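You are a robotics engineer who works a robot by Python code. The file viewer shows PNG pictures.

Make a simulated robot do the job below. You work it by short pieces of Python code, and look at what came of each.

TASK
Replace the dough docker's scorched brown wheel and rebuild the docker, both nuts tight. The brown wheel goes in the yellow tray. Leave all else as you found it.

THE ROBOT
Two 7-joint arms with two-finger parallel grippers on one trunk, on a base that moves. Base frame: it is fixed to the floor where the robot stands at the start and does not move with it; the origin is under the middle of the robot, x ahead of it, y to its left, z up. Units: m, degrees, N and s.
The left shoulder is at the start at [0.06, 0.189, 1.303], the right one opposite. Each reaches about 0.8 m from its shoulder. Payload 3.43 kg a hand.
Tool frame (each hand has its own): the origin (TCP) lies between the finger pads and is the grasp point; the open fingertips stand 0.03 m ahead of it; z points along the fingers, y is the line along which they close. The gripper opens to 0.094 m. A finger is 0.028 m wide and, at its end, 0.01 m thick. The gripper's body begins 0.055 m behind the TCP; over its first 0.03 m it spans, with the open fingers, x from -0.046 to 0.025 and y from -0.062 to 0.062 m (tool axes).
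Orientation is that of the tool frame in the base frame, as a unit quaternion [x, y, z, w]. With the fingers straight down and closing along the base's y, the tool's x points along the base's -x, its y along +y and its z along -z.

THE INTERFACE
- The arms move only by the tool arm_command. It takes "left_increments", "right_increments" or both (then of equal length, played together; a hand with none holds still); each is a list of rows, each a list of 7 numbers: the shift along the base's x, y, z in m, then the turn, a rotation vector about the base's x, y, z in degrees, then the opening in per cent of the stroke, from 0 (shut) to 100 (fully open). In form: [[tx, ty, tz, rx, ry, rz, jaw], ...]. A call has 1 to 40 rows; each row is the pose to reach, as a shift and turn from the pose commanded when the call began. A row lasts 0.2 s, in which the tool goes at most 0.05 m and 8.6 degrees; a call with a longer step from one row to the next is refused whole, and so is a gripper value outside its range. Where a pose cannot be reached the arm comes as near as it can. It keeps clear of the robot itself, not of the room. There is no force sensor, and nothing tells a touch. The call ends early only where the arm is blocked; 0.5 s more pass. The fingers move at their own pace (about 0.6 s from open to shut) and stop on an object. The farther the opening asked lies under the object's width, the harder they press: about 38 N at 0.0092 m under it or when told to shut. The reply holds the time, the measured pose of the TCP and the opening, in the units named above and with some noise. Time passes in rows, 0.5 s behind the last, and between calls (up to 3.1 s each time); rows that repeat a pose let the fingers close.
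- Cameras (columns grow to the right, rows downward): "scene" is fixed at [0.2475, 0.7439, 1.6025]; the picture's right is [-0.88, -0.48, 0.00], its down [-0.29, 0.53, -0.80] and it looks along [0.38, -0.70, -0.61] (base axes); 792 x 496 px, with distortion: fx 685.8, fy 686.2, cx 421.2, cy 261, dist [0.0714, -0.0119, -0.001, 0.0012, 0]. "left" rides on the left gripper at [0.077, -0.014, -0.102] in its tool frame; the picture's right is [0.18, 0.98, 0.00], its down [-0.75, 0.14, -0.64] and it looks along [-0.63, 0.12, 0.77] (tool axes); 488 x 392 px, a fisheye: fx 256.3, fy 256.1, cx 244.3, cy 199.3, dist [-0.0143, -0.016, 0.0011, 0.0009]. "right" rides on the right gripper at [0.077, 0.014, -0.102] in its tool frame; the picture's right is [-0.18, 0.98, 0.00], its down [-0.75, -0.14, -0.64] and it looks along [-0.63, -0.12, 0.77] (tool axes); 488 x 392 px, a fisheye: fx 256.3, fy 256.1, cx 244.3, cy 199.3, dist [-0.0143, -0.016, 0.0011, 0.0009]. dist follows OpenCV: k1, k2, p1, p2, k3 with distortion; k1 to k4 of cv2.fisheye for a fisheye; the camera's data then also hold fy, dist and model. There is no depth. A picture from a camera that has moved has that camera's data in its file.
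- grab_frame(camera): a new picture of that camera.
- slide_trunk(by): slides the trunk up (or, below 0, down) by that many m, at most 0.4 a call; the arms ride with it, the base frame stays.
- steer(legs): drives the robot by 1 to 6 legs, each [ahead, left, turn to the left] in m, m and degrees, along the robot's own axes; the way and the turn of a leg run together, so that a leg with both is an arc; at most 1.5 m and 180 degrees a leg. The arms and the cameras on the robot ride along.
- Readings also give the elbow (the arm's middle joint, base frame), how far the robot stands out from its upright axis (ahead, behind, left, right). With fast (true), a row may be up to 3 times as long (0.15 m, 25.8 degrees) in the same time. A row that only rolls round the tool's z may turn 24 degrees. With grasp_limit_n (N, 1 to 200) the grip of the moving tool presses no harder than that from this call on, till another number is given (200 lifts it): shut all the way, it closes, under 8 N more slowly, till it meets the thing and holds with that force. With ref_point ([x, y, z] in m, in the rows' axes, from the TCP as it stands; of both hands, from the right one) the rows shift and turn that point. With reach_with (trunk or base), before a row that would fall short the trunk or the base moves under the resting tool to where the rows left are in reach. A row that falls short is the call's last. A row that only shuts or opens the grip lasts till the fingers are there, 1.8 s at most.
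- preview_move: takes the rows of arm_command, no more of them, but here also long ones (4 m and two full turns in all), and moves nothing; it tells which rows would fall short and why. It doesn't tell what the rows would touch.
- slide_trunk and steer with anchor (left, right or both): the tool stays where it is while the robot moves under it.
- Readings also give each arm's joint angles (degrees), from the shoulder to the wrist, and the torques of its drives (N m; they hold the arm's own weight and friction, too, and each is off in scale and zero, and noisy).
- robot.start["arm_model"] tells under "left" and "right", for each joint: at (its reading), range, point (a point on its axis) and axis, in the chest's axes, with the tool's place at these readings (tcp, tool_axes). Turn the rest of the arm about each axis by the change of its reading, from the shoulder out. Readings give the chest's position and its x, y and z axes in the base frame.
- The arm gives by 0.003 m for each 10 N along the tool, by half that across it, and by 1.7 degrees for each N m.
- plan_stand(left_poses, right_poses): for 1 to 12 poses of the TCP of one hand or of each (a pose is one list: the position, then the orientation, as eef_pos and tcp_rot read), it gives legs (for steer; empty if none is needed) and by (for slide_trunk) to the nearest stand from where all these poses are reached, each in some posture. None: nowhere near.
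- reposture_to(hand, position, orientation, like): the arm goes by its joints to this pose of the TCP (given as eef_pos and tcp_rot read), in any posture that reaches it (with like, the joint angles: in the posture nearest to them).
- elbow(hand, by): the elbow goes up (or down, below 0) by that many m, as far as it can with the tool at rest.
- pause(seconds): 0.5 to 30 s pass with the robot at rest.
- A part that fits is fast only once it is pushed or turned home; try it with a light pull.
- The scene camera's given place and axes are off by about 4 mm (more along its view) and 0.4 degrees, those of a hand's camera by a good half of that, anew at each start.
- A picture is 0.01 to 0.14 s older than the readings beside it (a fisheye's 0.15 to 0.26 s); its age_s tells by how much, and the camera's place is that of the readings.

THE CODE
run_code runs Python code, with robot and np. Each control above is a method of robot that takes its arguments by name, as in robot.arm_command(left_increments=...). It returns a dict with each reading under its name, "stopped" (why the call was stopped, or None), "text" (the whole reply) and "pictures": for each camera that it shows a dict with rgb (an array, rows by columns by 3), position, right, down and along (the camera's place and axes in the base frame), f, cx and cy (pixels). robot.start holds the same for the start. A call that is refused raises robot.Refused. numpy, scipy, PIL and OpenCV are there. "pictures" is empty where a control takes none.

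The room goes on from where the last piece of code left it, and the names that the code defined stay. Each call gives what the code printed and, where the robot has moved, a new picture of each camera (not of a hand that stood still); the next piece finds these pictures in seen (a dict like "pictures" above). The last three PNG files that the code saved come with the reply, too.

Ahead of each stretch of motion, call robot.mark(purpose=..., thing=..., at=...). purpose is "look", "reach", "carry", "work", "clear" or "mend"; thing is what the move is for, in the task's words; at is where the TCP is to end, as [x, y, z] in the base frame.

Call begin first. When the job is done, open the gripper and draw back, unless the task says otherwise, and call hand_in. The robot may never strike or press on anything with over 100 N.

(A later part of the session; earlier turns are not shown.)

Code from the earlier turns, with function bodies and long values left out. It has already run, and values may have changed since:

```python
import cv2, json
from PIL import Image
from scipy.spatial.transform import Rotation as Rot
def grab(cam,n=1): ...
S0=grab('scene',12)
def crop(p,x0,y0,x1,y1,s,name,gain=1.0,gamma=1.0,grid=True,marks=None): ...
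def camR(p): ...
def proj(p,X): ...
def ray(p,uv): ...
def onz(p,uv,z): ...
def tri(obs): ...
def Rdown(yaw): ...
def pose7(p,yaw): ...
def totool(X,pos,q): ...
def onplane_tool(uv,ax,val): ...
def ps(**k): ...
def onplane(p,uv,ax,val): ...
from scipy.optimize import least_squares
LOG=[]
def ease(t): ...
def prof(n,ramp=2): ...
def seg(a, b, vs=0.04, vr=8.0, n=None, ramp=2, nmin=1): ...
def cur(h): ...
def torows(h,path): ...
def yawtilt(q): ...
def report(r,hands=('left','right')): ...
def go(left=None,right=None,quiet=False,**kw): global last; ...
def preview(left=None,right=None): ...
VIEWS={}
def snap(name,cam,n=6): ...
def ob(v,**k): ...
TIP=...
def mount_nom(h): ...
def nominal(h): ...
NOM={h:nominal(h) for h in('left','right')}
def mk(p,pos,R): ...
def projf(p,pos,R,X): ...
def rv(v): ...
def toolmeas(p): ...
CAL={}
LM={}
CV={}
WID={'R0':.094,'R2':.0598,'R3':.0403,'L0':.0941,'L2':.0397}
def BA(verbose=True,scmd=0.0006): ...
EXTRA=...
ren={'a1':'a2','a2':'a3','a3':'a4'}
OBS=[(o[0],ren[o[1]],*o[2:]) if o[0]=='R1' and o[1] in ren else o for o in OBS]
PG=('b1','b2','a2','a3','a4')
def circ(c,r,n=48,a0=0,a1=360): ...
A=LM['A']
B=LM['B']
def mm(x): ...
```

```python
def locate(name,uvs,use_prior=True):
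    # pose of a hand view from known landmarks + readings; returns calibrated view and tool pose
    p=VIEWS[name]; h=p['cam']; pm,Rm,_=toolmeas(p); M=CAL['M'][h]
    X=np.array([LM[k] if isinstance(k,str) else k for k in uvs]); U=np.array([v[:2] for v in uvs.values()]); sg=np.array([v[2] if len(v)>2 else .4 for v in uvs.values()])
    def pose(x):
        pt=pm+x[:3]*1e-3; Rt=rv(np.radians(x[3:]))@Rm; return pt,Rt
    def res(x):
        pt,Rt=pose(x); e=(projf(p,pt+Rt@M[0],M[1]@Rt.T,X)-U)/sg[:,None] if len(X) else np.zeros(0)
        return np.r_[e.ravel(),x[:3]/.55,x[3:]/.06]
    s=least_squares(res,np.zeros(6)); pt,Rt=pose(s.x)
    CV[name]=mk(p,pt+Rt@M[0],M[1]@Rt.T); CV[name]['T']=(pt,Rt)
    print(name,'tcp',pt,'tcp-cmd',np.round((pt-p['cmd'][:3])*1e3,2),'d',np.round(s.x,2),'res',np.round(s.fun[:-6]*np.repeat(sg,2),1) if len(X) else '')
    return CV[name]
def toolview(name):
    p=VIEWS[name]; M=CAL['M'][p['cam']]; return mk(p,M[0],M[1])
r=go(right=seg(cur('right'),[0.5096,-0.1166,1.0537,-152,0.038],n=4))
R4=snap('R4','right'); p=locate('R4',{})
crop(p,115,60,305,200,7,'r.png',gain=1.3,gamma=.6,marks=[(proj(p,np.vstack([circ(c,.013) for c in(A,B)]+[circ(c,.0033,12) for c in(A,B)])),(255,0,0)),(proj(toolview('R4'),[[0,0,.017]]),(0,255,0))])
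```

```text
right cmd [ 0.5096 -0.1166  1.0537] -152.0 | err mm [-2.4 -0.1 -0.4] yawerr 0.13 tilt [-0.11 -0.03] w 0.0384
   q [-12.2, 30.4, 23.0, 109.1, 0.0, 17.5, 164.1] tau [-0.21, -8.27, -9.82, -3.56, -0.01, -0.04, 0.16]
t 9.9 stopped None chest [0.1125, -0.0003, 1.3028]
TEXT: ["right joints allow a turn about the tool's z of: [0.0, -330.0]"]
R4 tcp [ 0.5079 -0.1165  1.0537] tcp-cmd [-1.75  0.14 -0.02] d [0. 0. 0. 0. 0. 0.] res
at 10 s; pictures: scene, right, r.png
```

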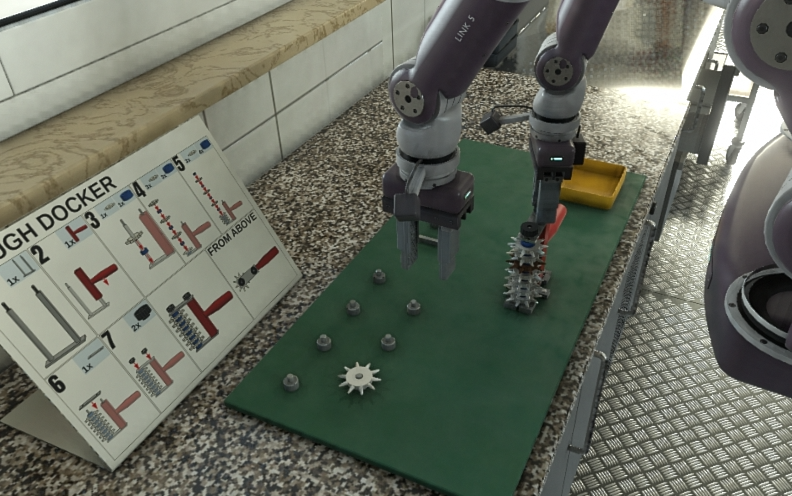

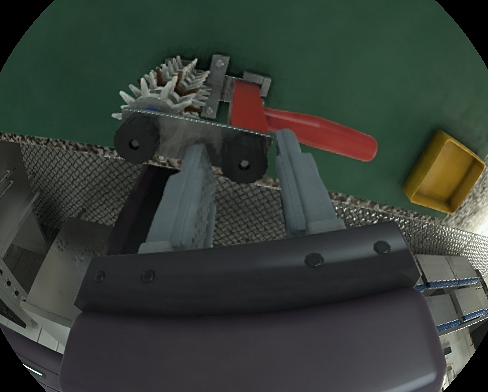

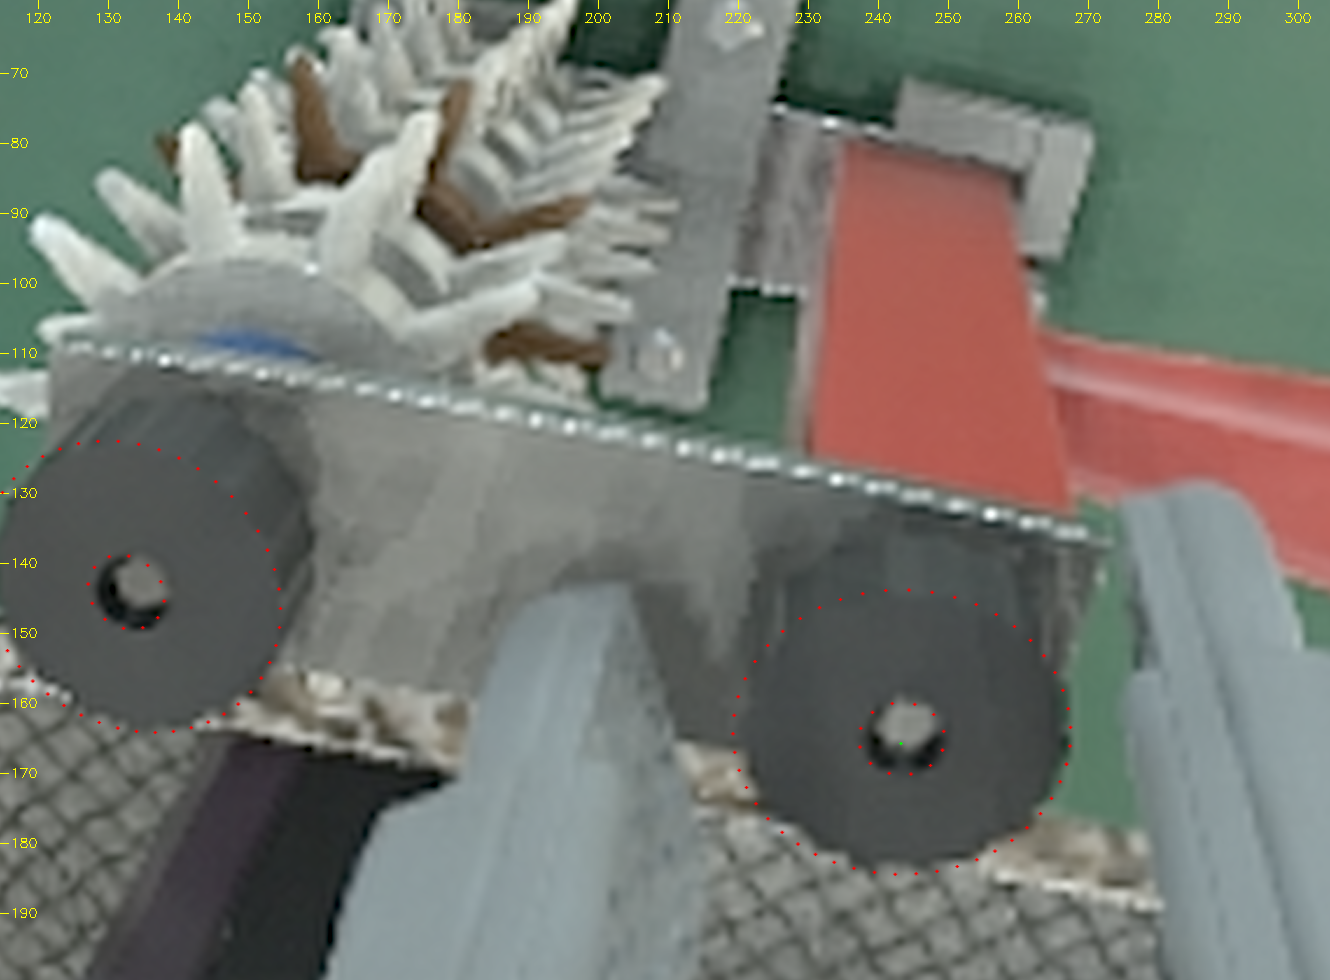

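```python
def roll(a,yaw1,dz=0.0,step=23.0):
    b=np.array(a,float); b[3]=yaw1; b[2]+=dz
    return seg(a,b,vr=step,ramp=1)
robot.mark(purpose="work",thing="handle-side nut (unscrew)",at=[0.5087,-0.1163,1.056])
c=cur('right'); c[0]+=0.0008; c[1]+=0.0002; c1=c.copy(); c1[4]=0.030; c2=c.copy(); c2[4]=0.0
r=go(right=[c1,c2])
R5=snap('R5','right'); S5=snap('S5','scene')
r=go(right=roll(cur('right'),12))
R6=snap('R6','right'); S6=snap('S6','scene')
for nm,fn in (('R5','r.png'),('R6','l.png')):
    p=locate(nm,{})
    crop(p,*( (105,90,305,200) if nm=='R5' else (190,70,390,200)),7,fn,gain=1.3,gamma=.6,marks=[(proj(p,np.vstack([circ(c,.013) for c in(A,B)]+[circ(c,.0033,12) for c in(A,B)])),(255,0,0)),(proj(toolview(nm),[[0,0,.017]]),(0,255,0))])
p=mk(S6,*CAL['sc'])
crop(p,505,170,585,260,12,'s.png',gain=1.3,gamma=.6,marks=[(proj(p,np.vstack([circ(c,.013) for c in(A,B)]+[circ(c,.0033,12) for c in(A,B)])),(255,0,0)),(proj(p,np.vstack([circ(c-mm(10),.013) for c in(A,B)])),(0,255,255))])
```

```text
right cmd [ 0.5104 -0.1164  1.0537] -152.0 | err mm [-2.   1.5  1.2] yawerr 0.13 tilt [-0.11 -0.03] w 0.0233
   q [-12.2, 30.2, 22.9, 109.2, -0.1, 17.8, 164.2] tau [-0.33, -8.46, -9.95, -3.64, 0.12, -0.02, 0.09]
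t 10.9 stopped None chest [0.1127, -0.0006, 1.3028]
TEXT: ["right joints allow a turn about the tool's z of: [0.0, -330.0]"]
right cmd [ 0.5104 -0.1164  1.0537] 12.0 | err mm [-1.1  1.7  0.4] yawerr -0.07 tilt [0.46 0.05] w 0.0233
   q [-12.3, 29.2, 24.6, 108.1, -0.4, 17.7, 0.7] tau [-0.39, -7.11, -7.57, -1.87, -0.03, 0.5, 0.06]
t 13.1 stopped None chest [0.1126, -0.0001, 1.3028]
TEXT: ["right joints allow a turn about the tool's z of: [170.0, -170.0]"]
R5 tcp [ 0.5086 -0.1155  1.0552] tcp-cmd [-1.84  0.91  1.53] d [0. 0. 0. 0. 0. 0.] res 
R6 tcp [ 0.5097 -0.1148  1.0547] tcp-cmd [-0.67  1.57  0.96] d [0. 0. 0. 0. 0. 0.] res
at 13 s; pictures: scene, right, r.png, l.png, s.png
```

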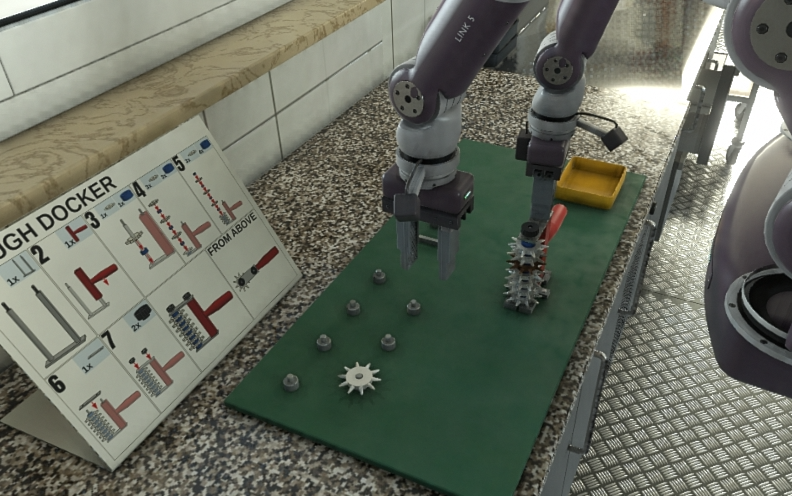

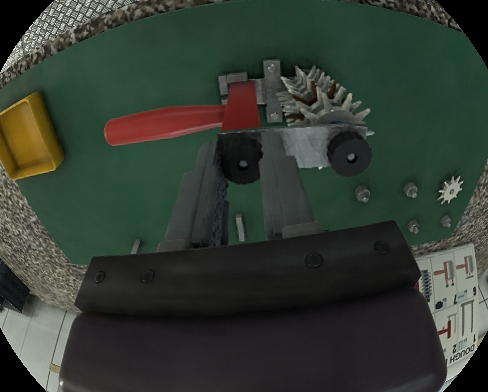

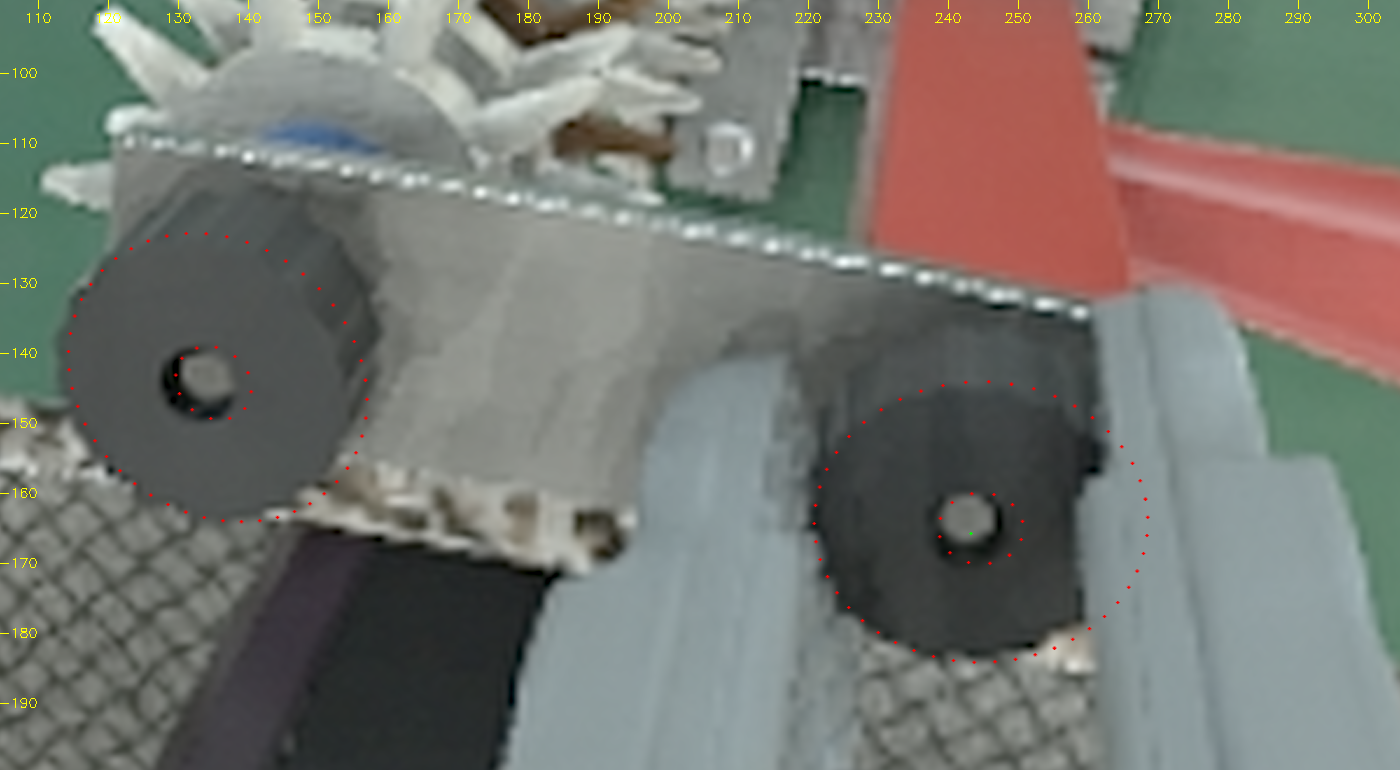

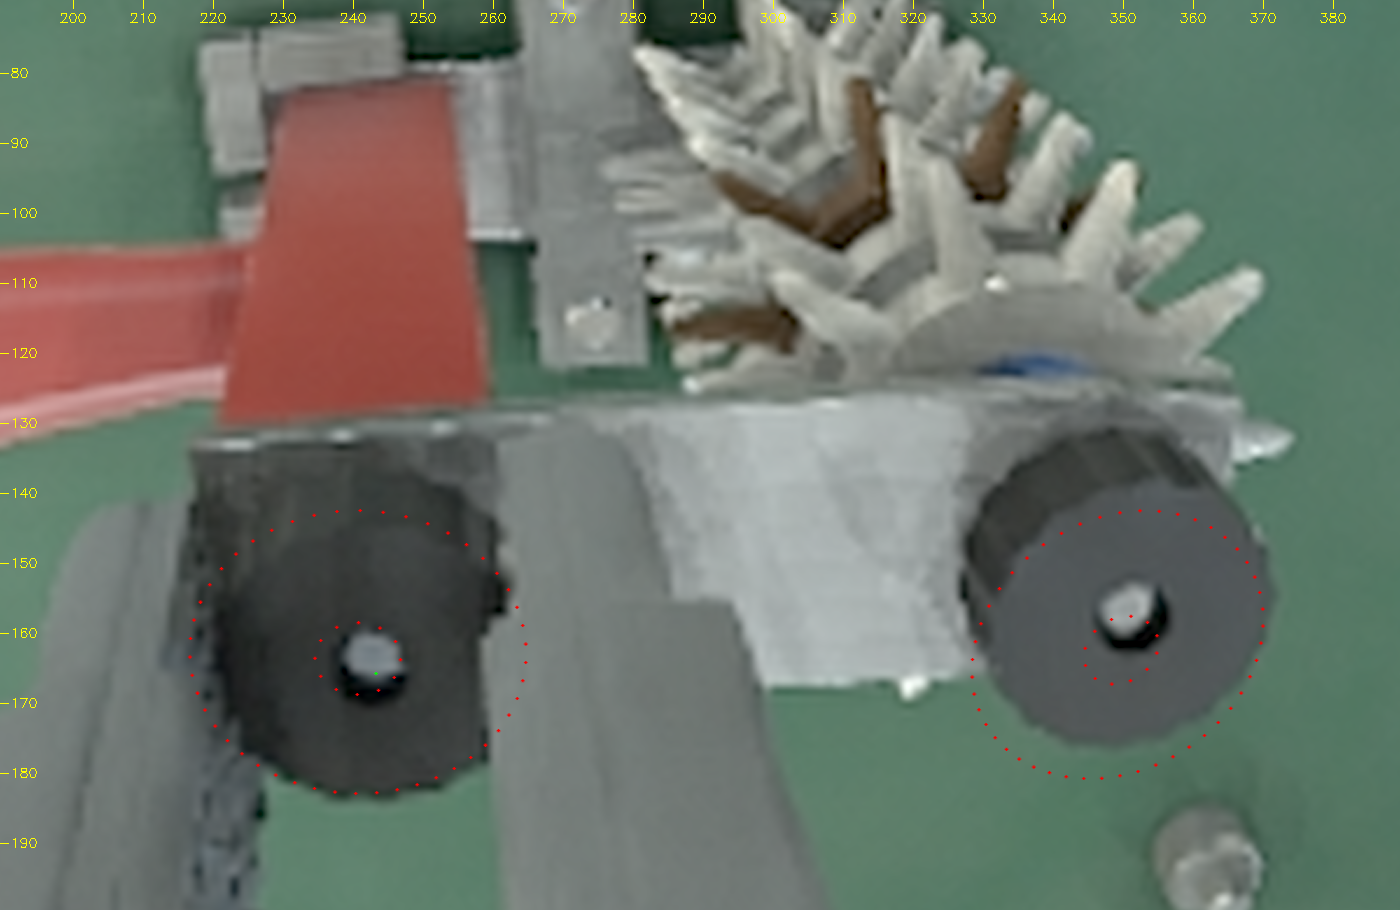

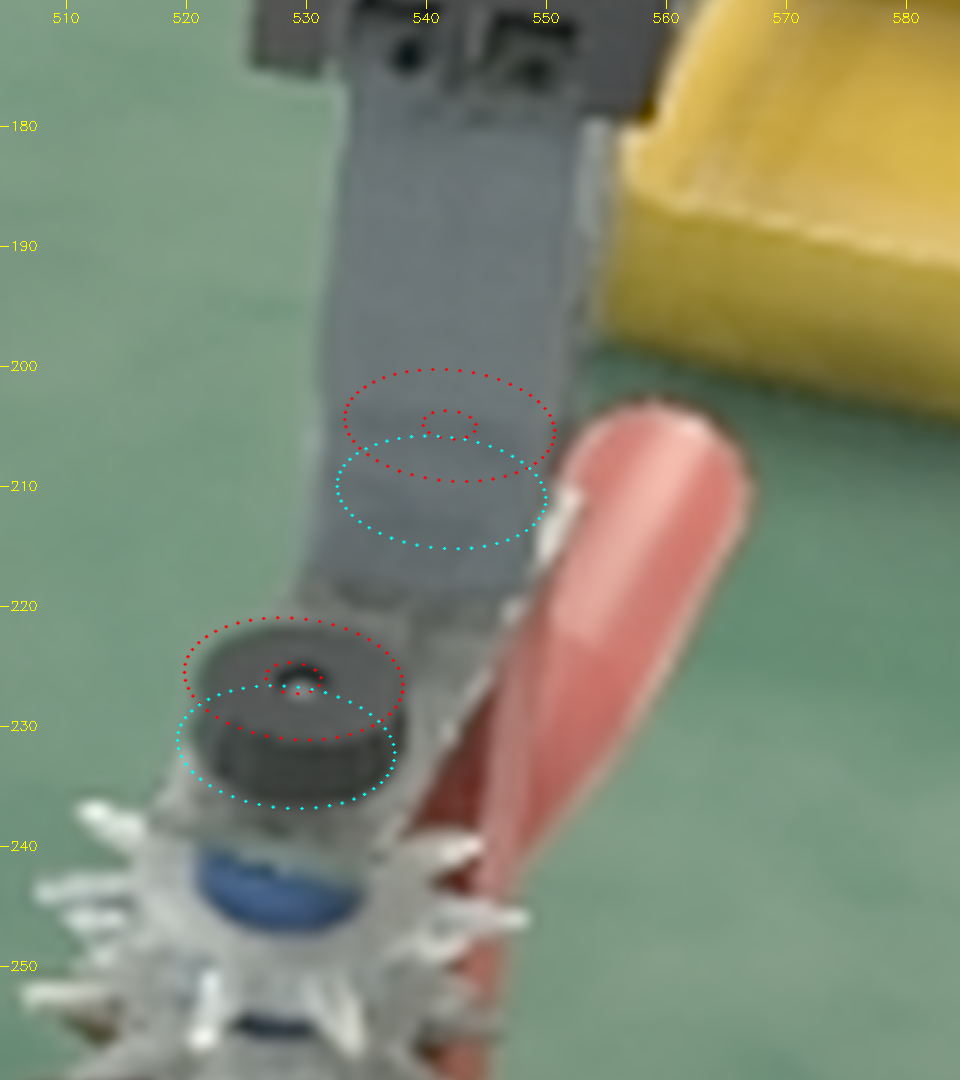

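```python
r=go(right=roll(cur('right'),178))
R7=snap('R7','right'); S7=snap('S7','scene')
ims=[crop(VIEWS[n],215,130,272,192,10,None,gain=2.2,gamma=.7) for n in('R5','R6','R7')]
Image.fromarray(np.hstack(ims)).save('r.png')
p=locate('R7',{})
crop(p,105,70,305,200,7,'l.png',gain=1.3,gamma=.6,marks=[(proj(p,np.vstack([circ(c,.013) for c in(A,B)]+[circ(c,.0033,12) for c in(A,B)])),(255,0,0)),(proj(toolview('R7'),[[0,0,.017]]),(0,255,0))])
```

```text
right cmd [ 0.5104 -0.1164  1.0537] 178.0 | err mm [-0.3  0.7  3.4] yawerr 0.28 tilt [-0.35 -0.11] w 0.0233
   q [-12.2, 30.9, 22.3, 108.9, 0.2, 18.2, -166.3] tau [-0.25, -7.32, -7.94, -3.09, 0.12, -0.41, 0.14]
t 15.2 stopped None chest [0.1125, -0.0, 1.3043]
TEXT: ["right joints allow a turn about the tool's z of: [330.0, 0.0]"]
R7 tcp [ 0.5094 -0.1157  1.0573] tcp-cmd [-0.99  0.74  3.6 ] d [0. 0. 0. 0. 0. 0.] res
at 15 s; pictures: scene, right, r.png, l.png
```

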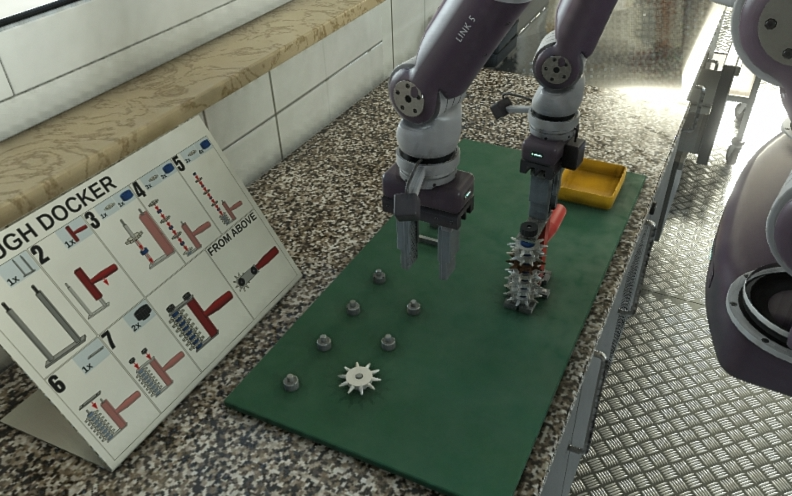

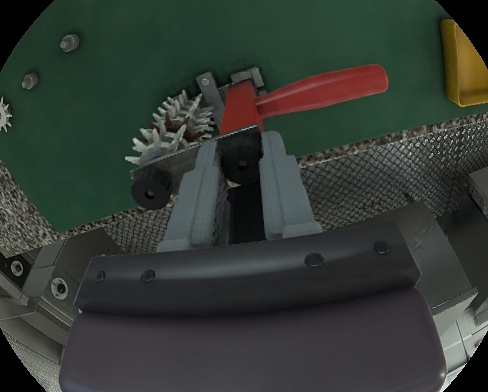

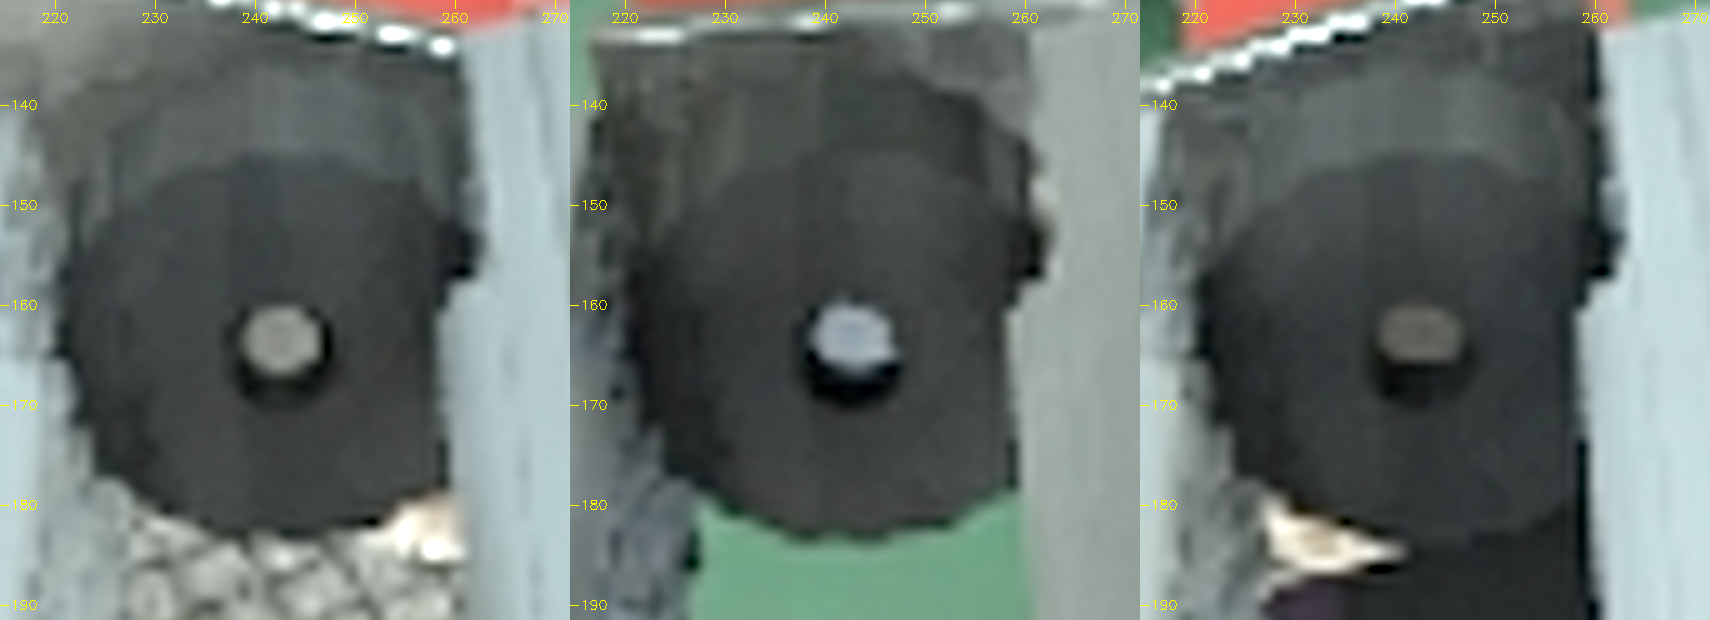

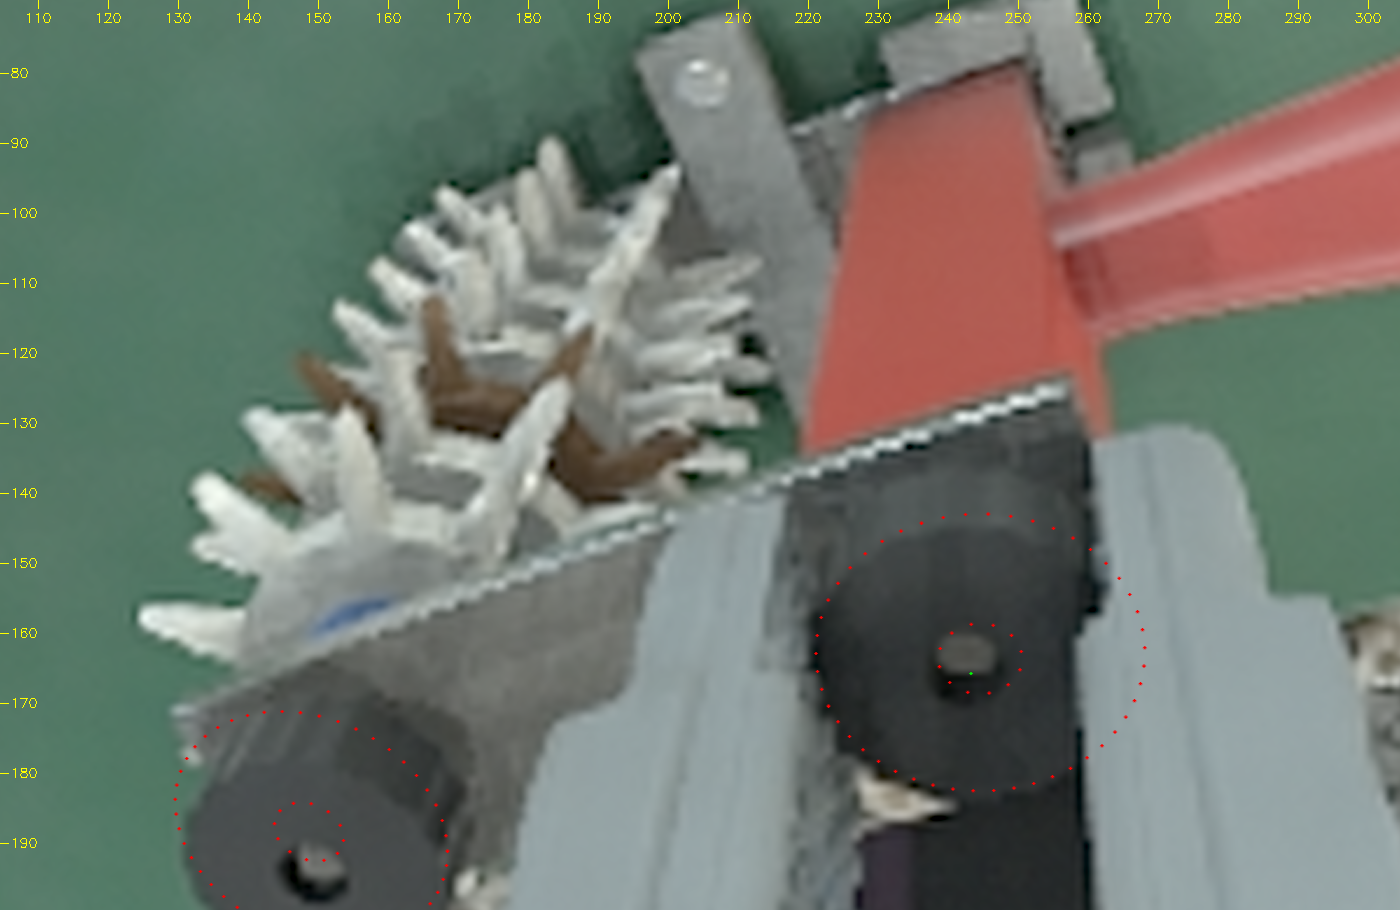

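```python
c=cur('right'); c[4]=0.035
path=[c]+roll(c,-156,dz=0.0012)
try:
    r=go(right=path)
except robot.Refused as e:
    print('refused',e)
R8=snap('R8','right'); S8=snap('S8','scene')
p=locate('R8',{})
crop(p,105,50,305,200,7,'l.png',gain=1.3,gamma=.6,marks=[(proj(p,np.vstack([circ(c,.013) for c in(A,B)]+[circ(c,.0033,12) for c in(A,B)])),(255,0,0)),(proj(toolview('R8'),[[0,0,.017]]),(0,255,0))])
ims=[crop(VIEWS[n],495,195,570,320,7,None,gain=1.3,gamma=.7) for n in('S0','S7','S8')]
Image.fromarray(np.hstack(ims)).save('s.png')
```

```text
right cmd [ 0.5104 -0.1164  1.0549] -156.0 | err mm [0.2 0.7 2.1] yawerr -0.1 tilt [0. 0.] w 0.0353
   q [-12.2, 28.9, 25.7, 107.0, 0.2, 18.3, 168.1] tau [-0.28, -7.86, -10.34, -3.82, -0.06, 0.1, 0.15]
t 19.2 stopped None chest [0.113, -0.0009, 1.3043]
TEXT: ["right joints allow a turn about the tool's z of: [0.0, -340.0]"]
R8 tcp [ 0.5094 -0.1155  1.0564] tcp-cmd [-0.97  0.95  1.53] d [0. 0. 0. 0. 0. 0.] res
at 19 s; pictures: scene, right, l.png, s.png
```

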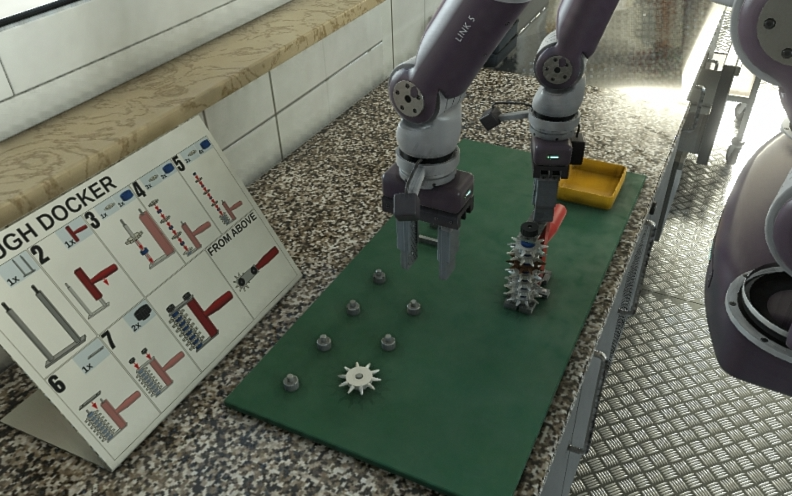

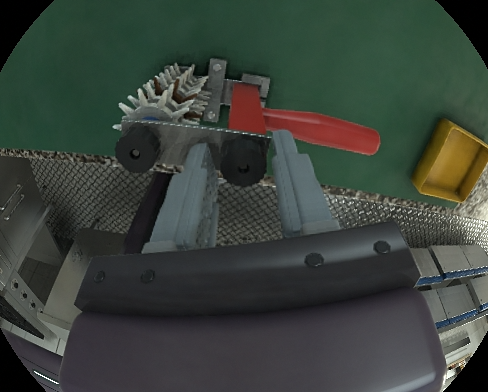

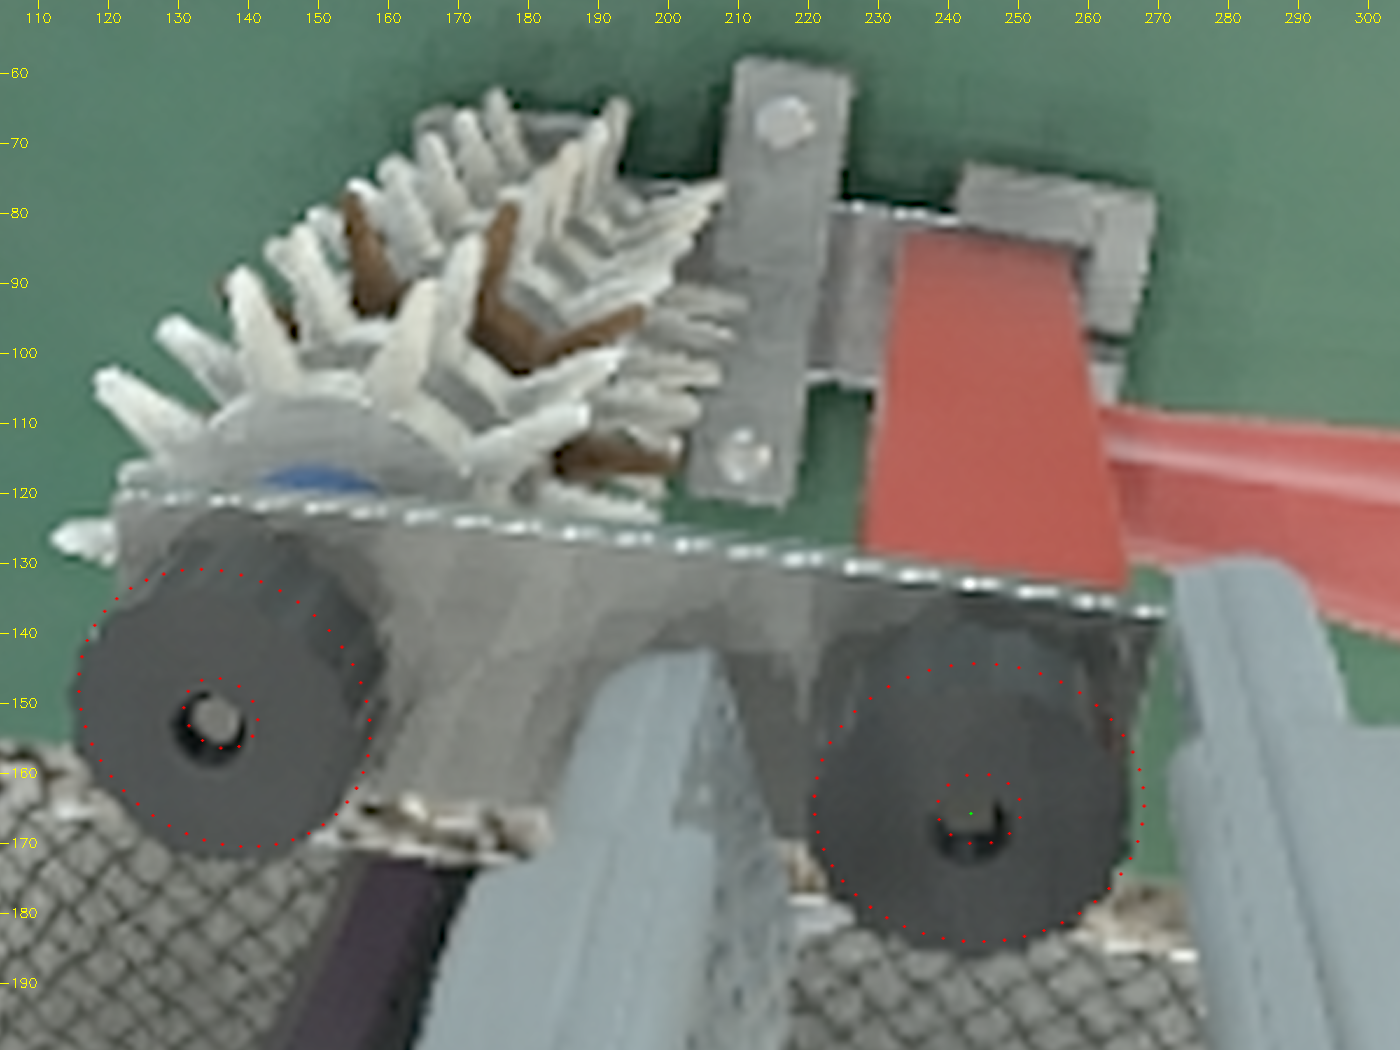

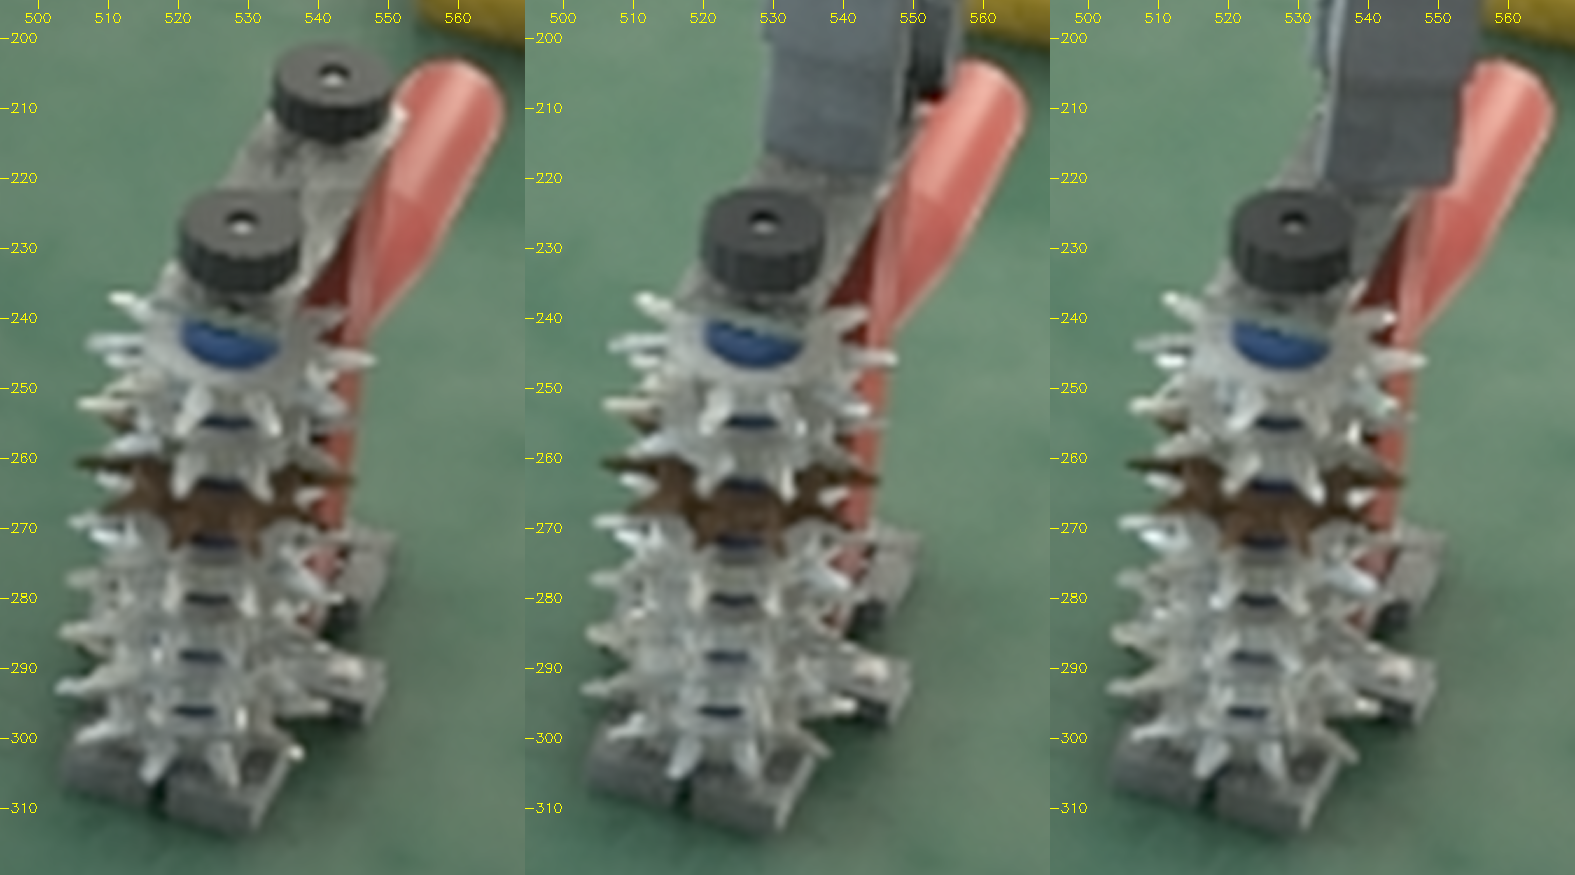

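```python
for n in('R2','R3','R4','R5','R6','R7','R8'): print(n,VIEWS[n]['age_s'])
print(seen['right']['age_s'])
fr=[robot.grab_frame(camera='right')['pictures']['right'] for i in range(4)]
print([f['age_s'] for f in fr],[np.abs(f['rgb'].astype(float)-seen['right']['rgb']).mean().round(2) for f in fr],np.abs(fr[0]['rgb'].astype(float)-fr[1]['rgb']).mean())
fixed=['scrF','scrN','b1','b2','spare','a2','a3','a4','matNR','post','bar1n','bar2n']
for nm,fn,box in(('R6','r.png',(240,50,488,240)),('R7','l.png',(0,20,260,200))):
    p=CV[nm]
    crop(p,*box,5,fn,gain=1.3,gamma=.7,marks=[(proj(p,np.vstack([circ(LM[k],.004,10) for k in fixed])),(255,0,0))])
```

```text
R2 0.197
R3 0.169
R4 0.171
R5 0.173
R6 0.194
R7 0.198
R8 0.172
0.172
[0.172, 0.172, 0.172, 0.172] [np.float64(8.26), np.float64(5.24), np.float64(2.49), np.float64(10.95)] 3.035172368127579
at 19 s; pictures: r.png, l.png
```

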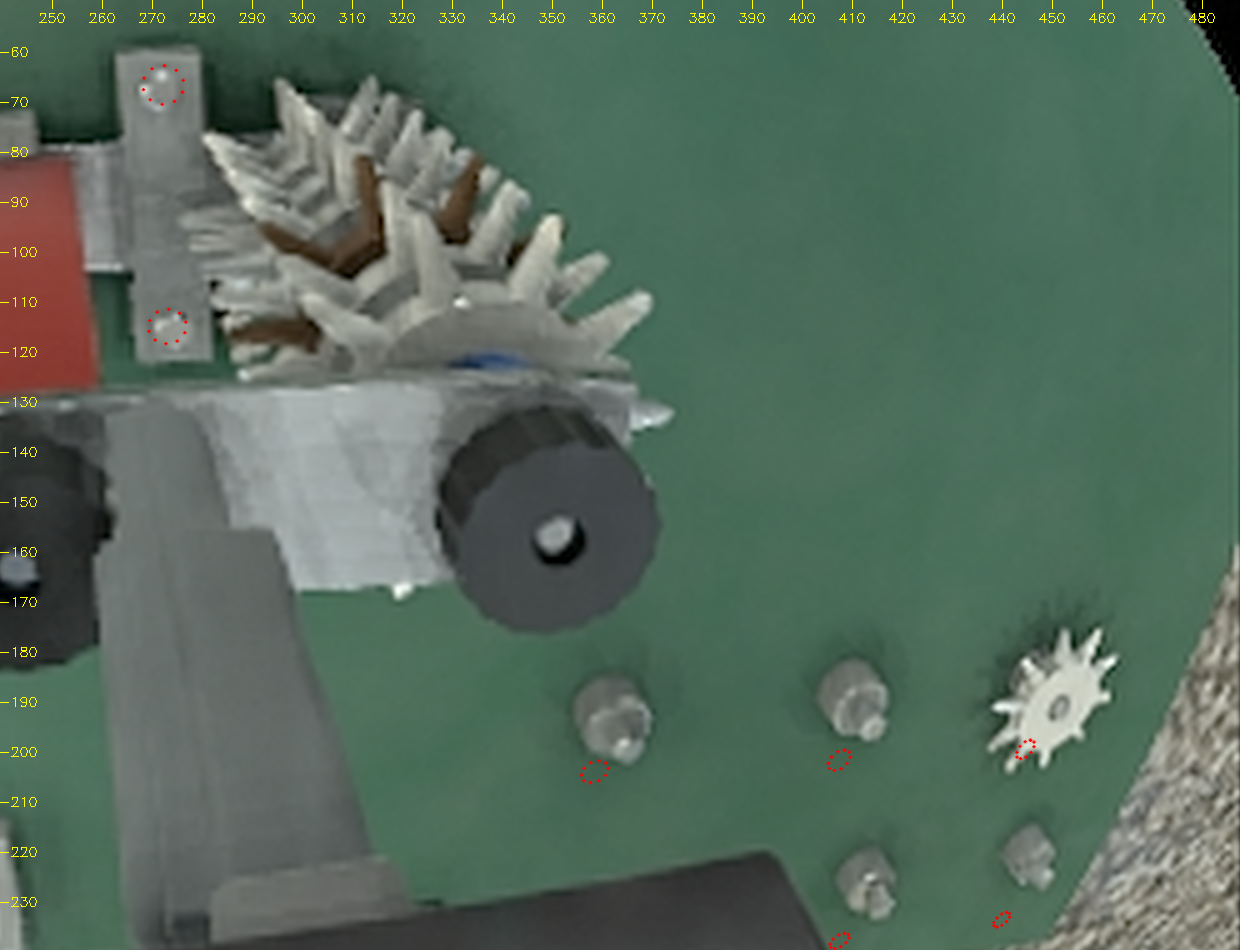

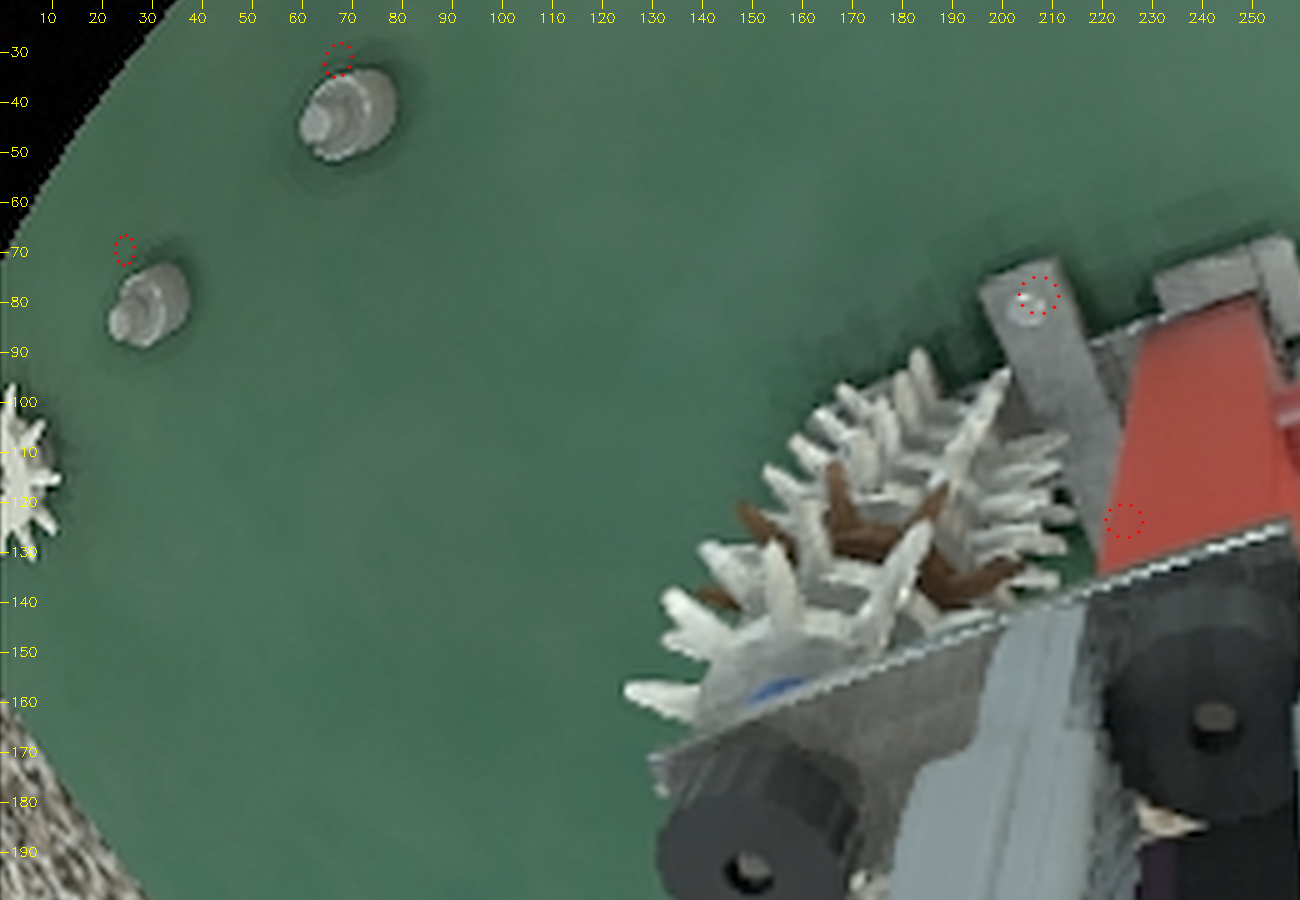

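```python
def wid(c,w): c=np.array(c,float); c[4]=w; return c
def sh(c,dx=0,dy=0,dz=0): c=np.array(c,float); c[:3]+=np.array([dx,dy,dz])*1e-3; return c
c=sh(cur('right'),-0.5,-0.3,0.9)
path=[wid(c,0.030),wid(c,0)]; path+=roll(path[-1],180,dz=0.0030); path+=[path[-1]]
r=go(right=path)
R9=snap('R9','right'); S9=snap('S9','scene')
p=locate('R9',{})
crop(p,120,60,300,215,6,'l.png',gain=1.6,gamma=.6,marks=[(proj(p,np.vstack([circ(c,.013) for c in(A,B+mm(5.8))]+[circ(c,.0033,12) for c in(A,B+mm(5.8))]+[circ(LM['scrF'],.004,10)]+[np.linspace(LM['pcAf'],LM['pcBf'],30)])),(255,0,0)),(proj(toolview('R9'),[[0,0,.017]]),(0,255,0))])
```

```text
right cmd [ 0.5099 -0.1167  1.0588] 180.0 | err mm [-0.6  0.7 -1.3] yawerr 0.23 tilt [-0.34 -0.  ] w 0.0246
   q [-12.2, 28.7, 25.8, 107.2, 0.0, 18.3, -167.9] tau [0.55, -9.64, -13.38, -4.91, -0.08, 0.17, 0.09]
t 24.0 stopped None chest [0.1146, 0.0004, 1.3055]
TEXT: ["right joints allow a turn about the tool's z of: [340.0, 0.0]"]
R9 tcp [ 0.5093 -0.1161  1.0574] tcp-cmd [-0.61  0.56 -1.37] d [0. 0. 0. 0. 0. 0.] res
at 24 s; pictures: scene, right, l.png
```

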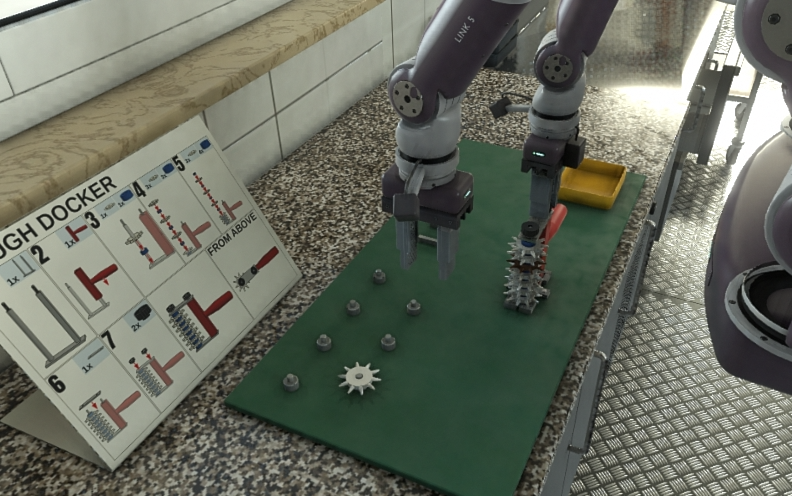

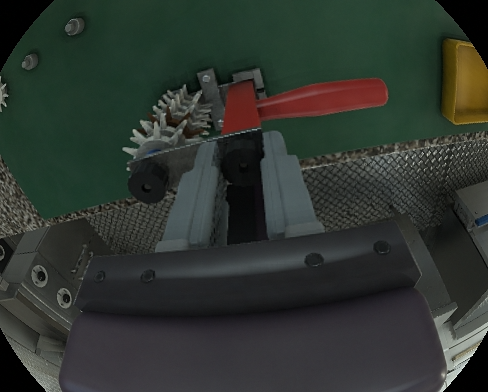

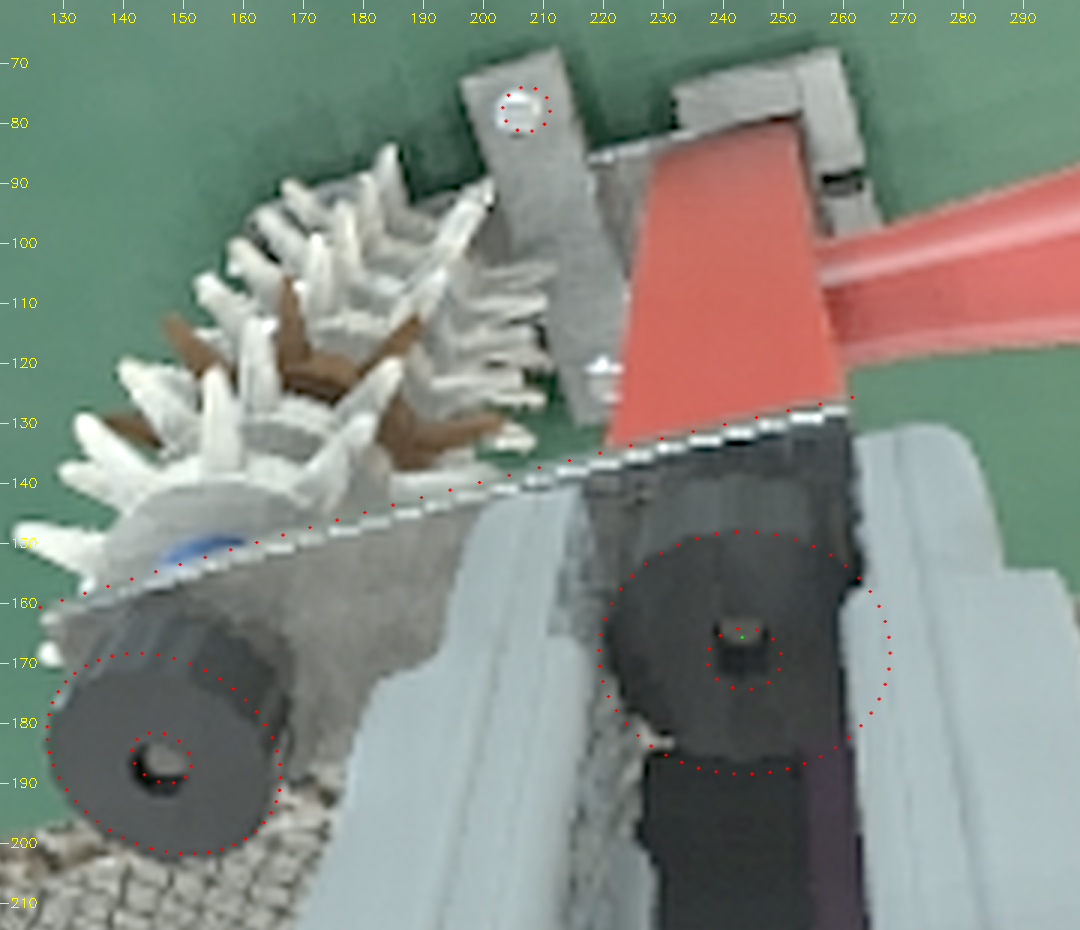

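```python
ims=[crop(VIEWS[n],222,122,264,192,10,None,gain=3.0,gamma=.9) for n in('R5','R7','R8','R9')]
Image.fromarray(np.hstack(ims)).save('r.png')
for L in LOG: 
    r_=L['r']; print(r_['time_s'],L['cmd']['right']['p'],L['cmd']['right']['yaw'],r_['right_eef_pos'],r_['right_joint torques'],r_['chest position'],r_['trunk travel left (down, up)'])
```

```text
5.9 [ 0.5   -0.13   1.092] -86.6 [0.4986, -0.1294, 1.0939] [-0.08, -7.61, -9.59, -4.18, -0.04, 0.01, 0.09] [0.1125, -0.0003, 1.3028] [-0.875, 0.115]
8.7 [ 0.506 -0.115  1.078] -152.0 [0.5046, -0.114, 1.0787] [0.11, -7.66, -10.1, -4.01, 0.03, 0.06, 0.05] [0.1125, -0.0002, 1.3028] [-0.875, 0.115]
9.9 [ 0.5096 -0.1166  1.0537] -152.0 [0.5072, -0.1167, 1.0533] [-0.21, -8.27, -9.82, -3.56, -0.01, -0.04, 0.16] [0.1125, -0.0003, 1.3028] [-0.875, 0.115]
10.9 [ 0.5104 -0.1164  1.0537] -152.0 [0.5084, -0.1149, 1.0549] [-0.33, -8.46, -9.95, -3.64, 0.12, -0.02, 0.09] [0.1127, -0.0006, 1.3028] [-0.875, 0.115]
13.1 [ 0.5104 -0.1164  1.0537] 12.0 [0.5093, -0.1147, 1.0541] [-0.39, -7.11, -7.57, -1.87, -0.03, 0.5, 0.06] [0.1126, -0.0001, 1.3028] [-0.875, 0.115]
15.2 [ 0.5104 -0.1164  1.0537] 178.0 [0.5101, -0.1157, 1.0571] [-0.25, -7.32, -7.94, -3.09, 0.12, -0.41, 0.14] [0.1125, -0.0, 1.3043] [-0.875, 0.115]
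19.2 [ 0.5104 -0.1164  1.0549] -156.0 [0.5106, -0.1157, 1.057] [-0.28, -7.86, -10.34, -3.82, -0.06, 0.1, 0.15] [0.113, -0.0009, 1.3043] [-0.875, 0.115]
24.0 [ 0.5099 -0.1167  1.0588] 180.0 [0.5093, -0.116, 1.0575] [0.55, -9.64, -13.38, -4.91, -0.08, 0.17, 0.09] [0.1146, 0.0004, 1.3055] [-0.875, 0.115]
at 24 s; pictures: r.png
```

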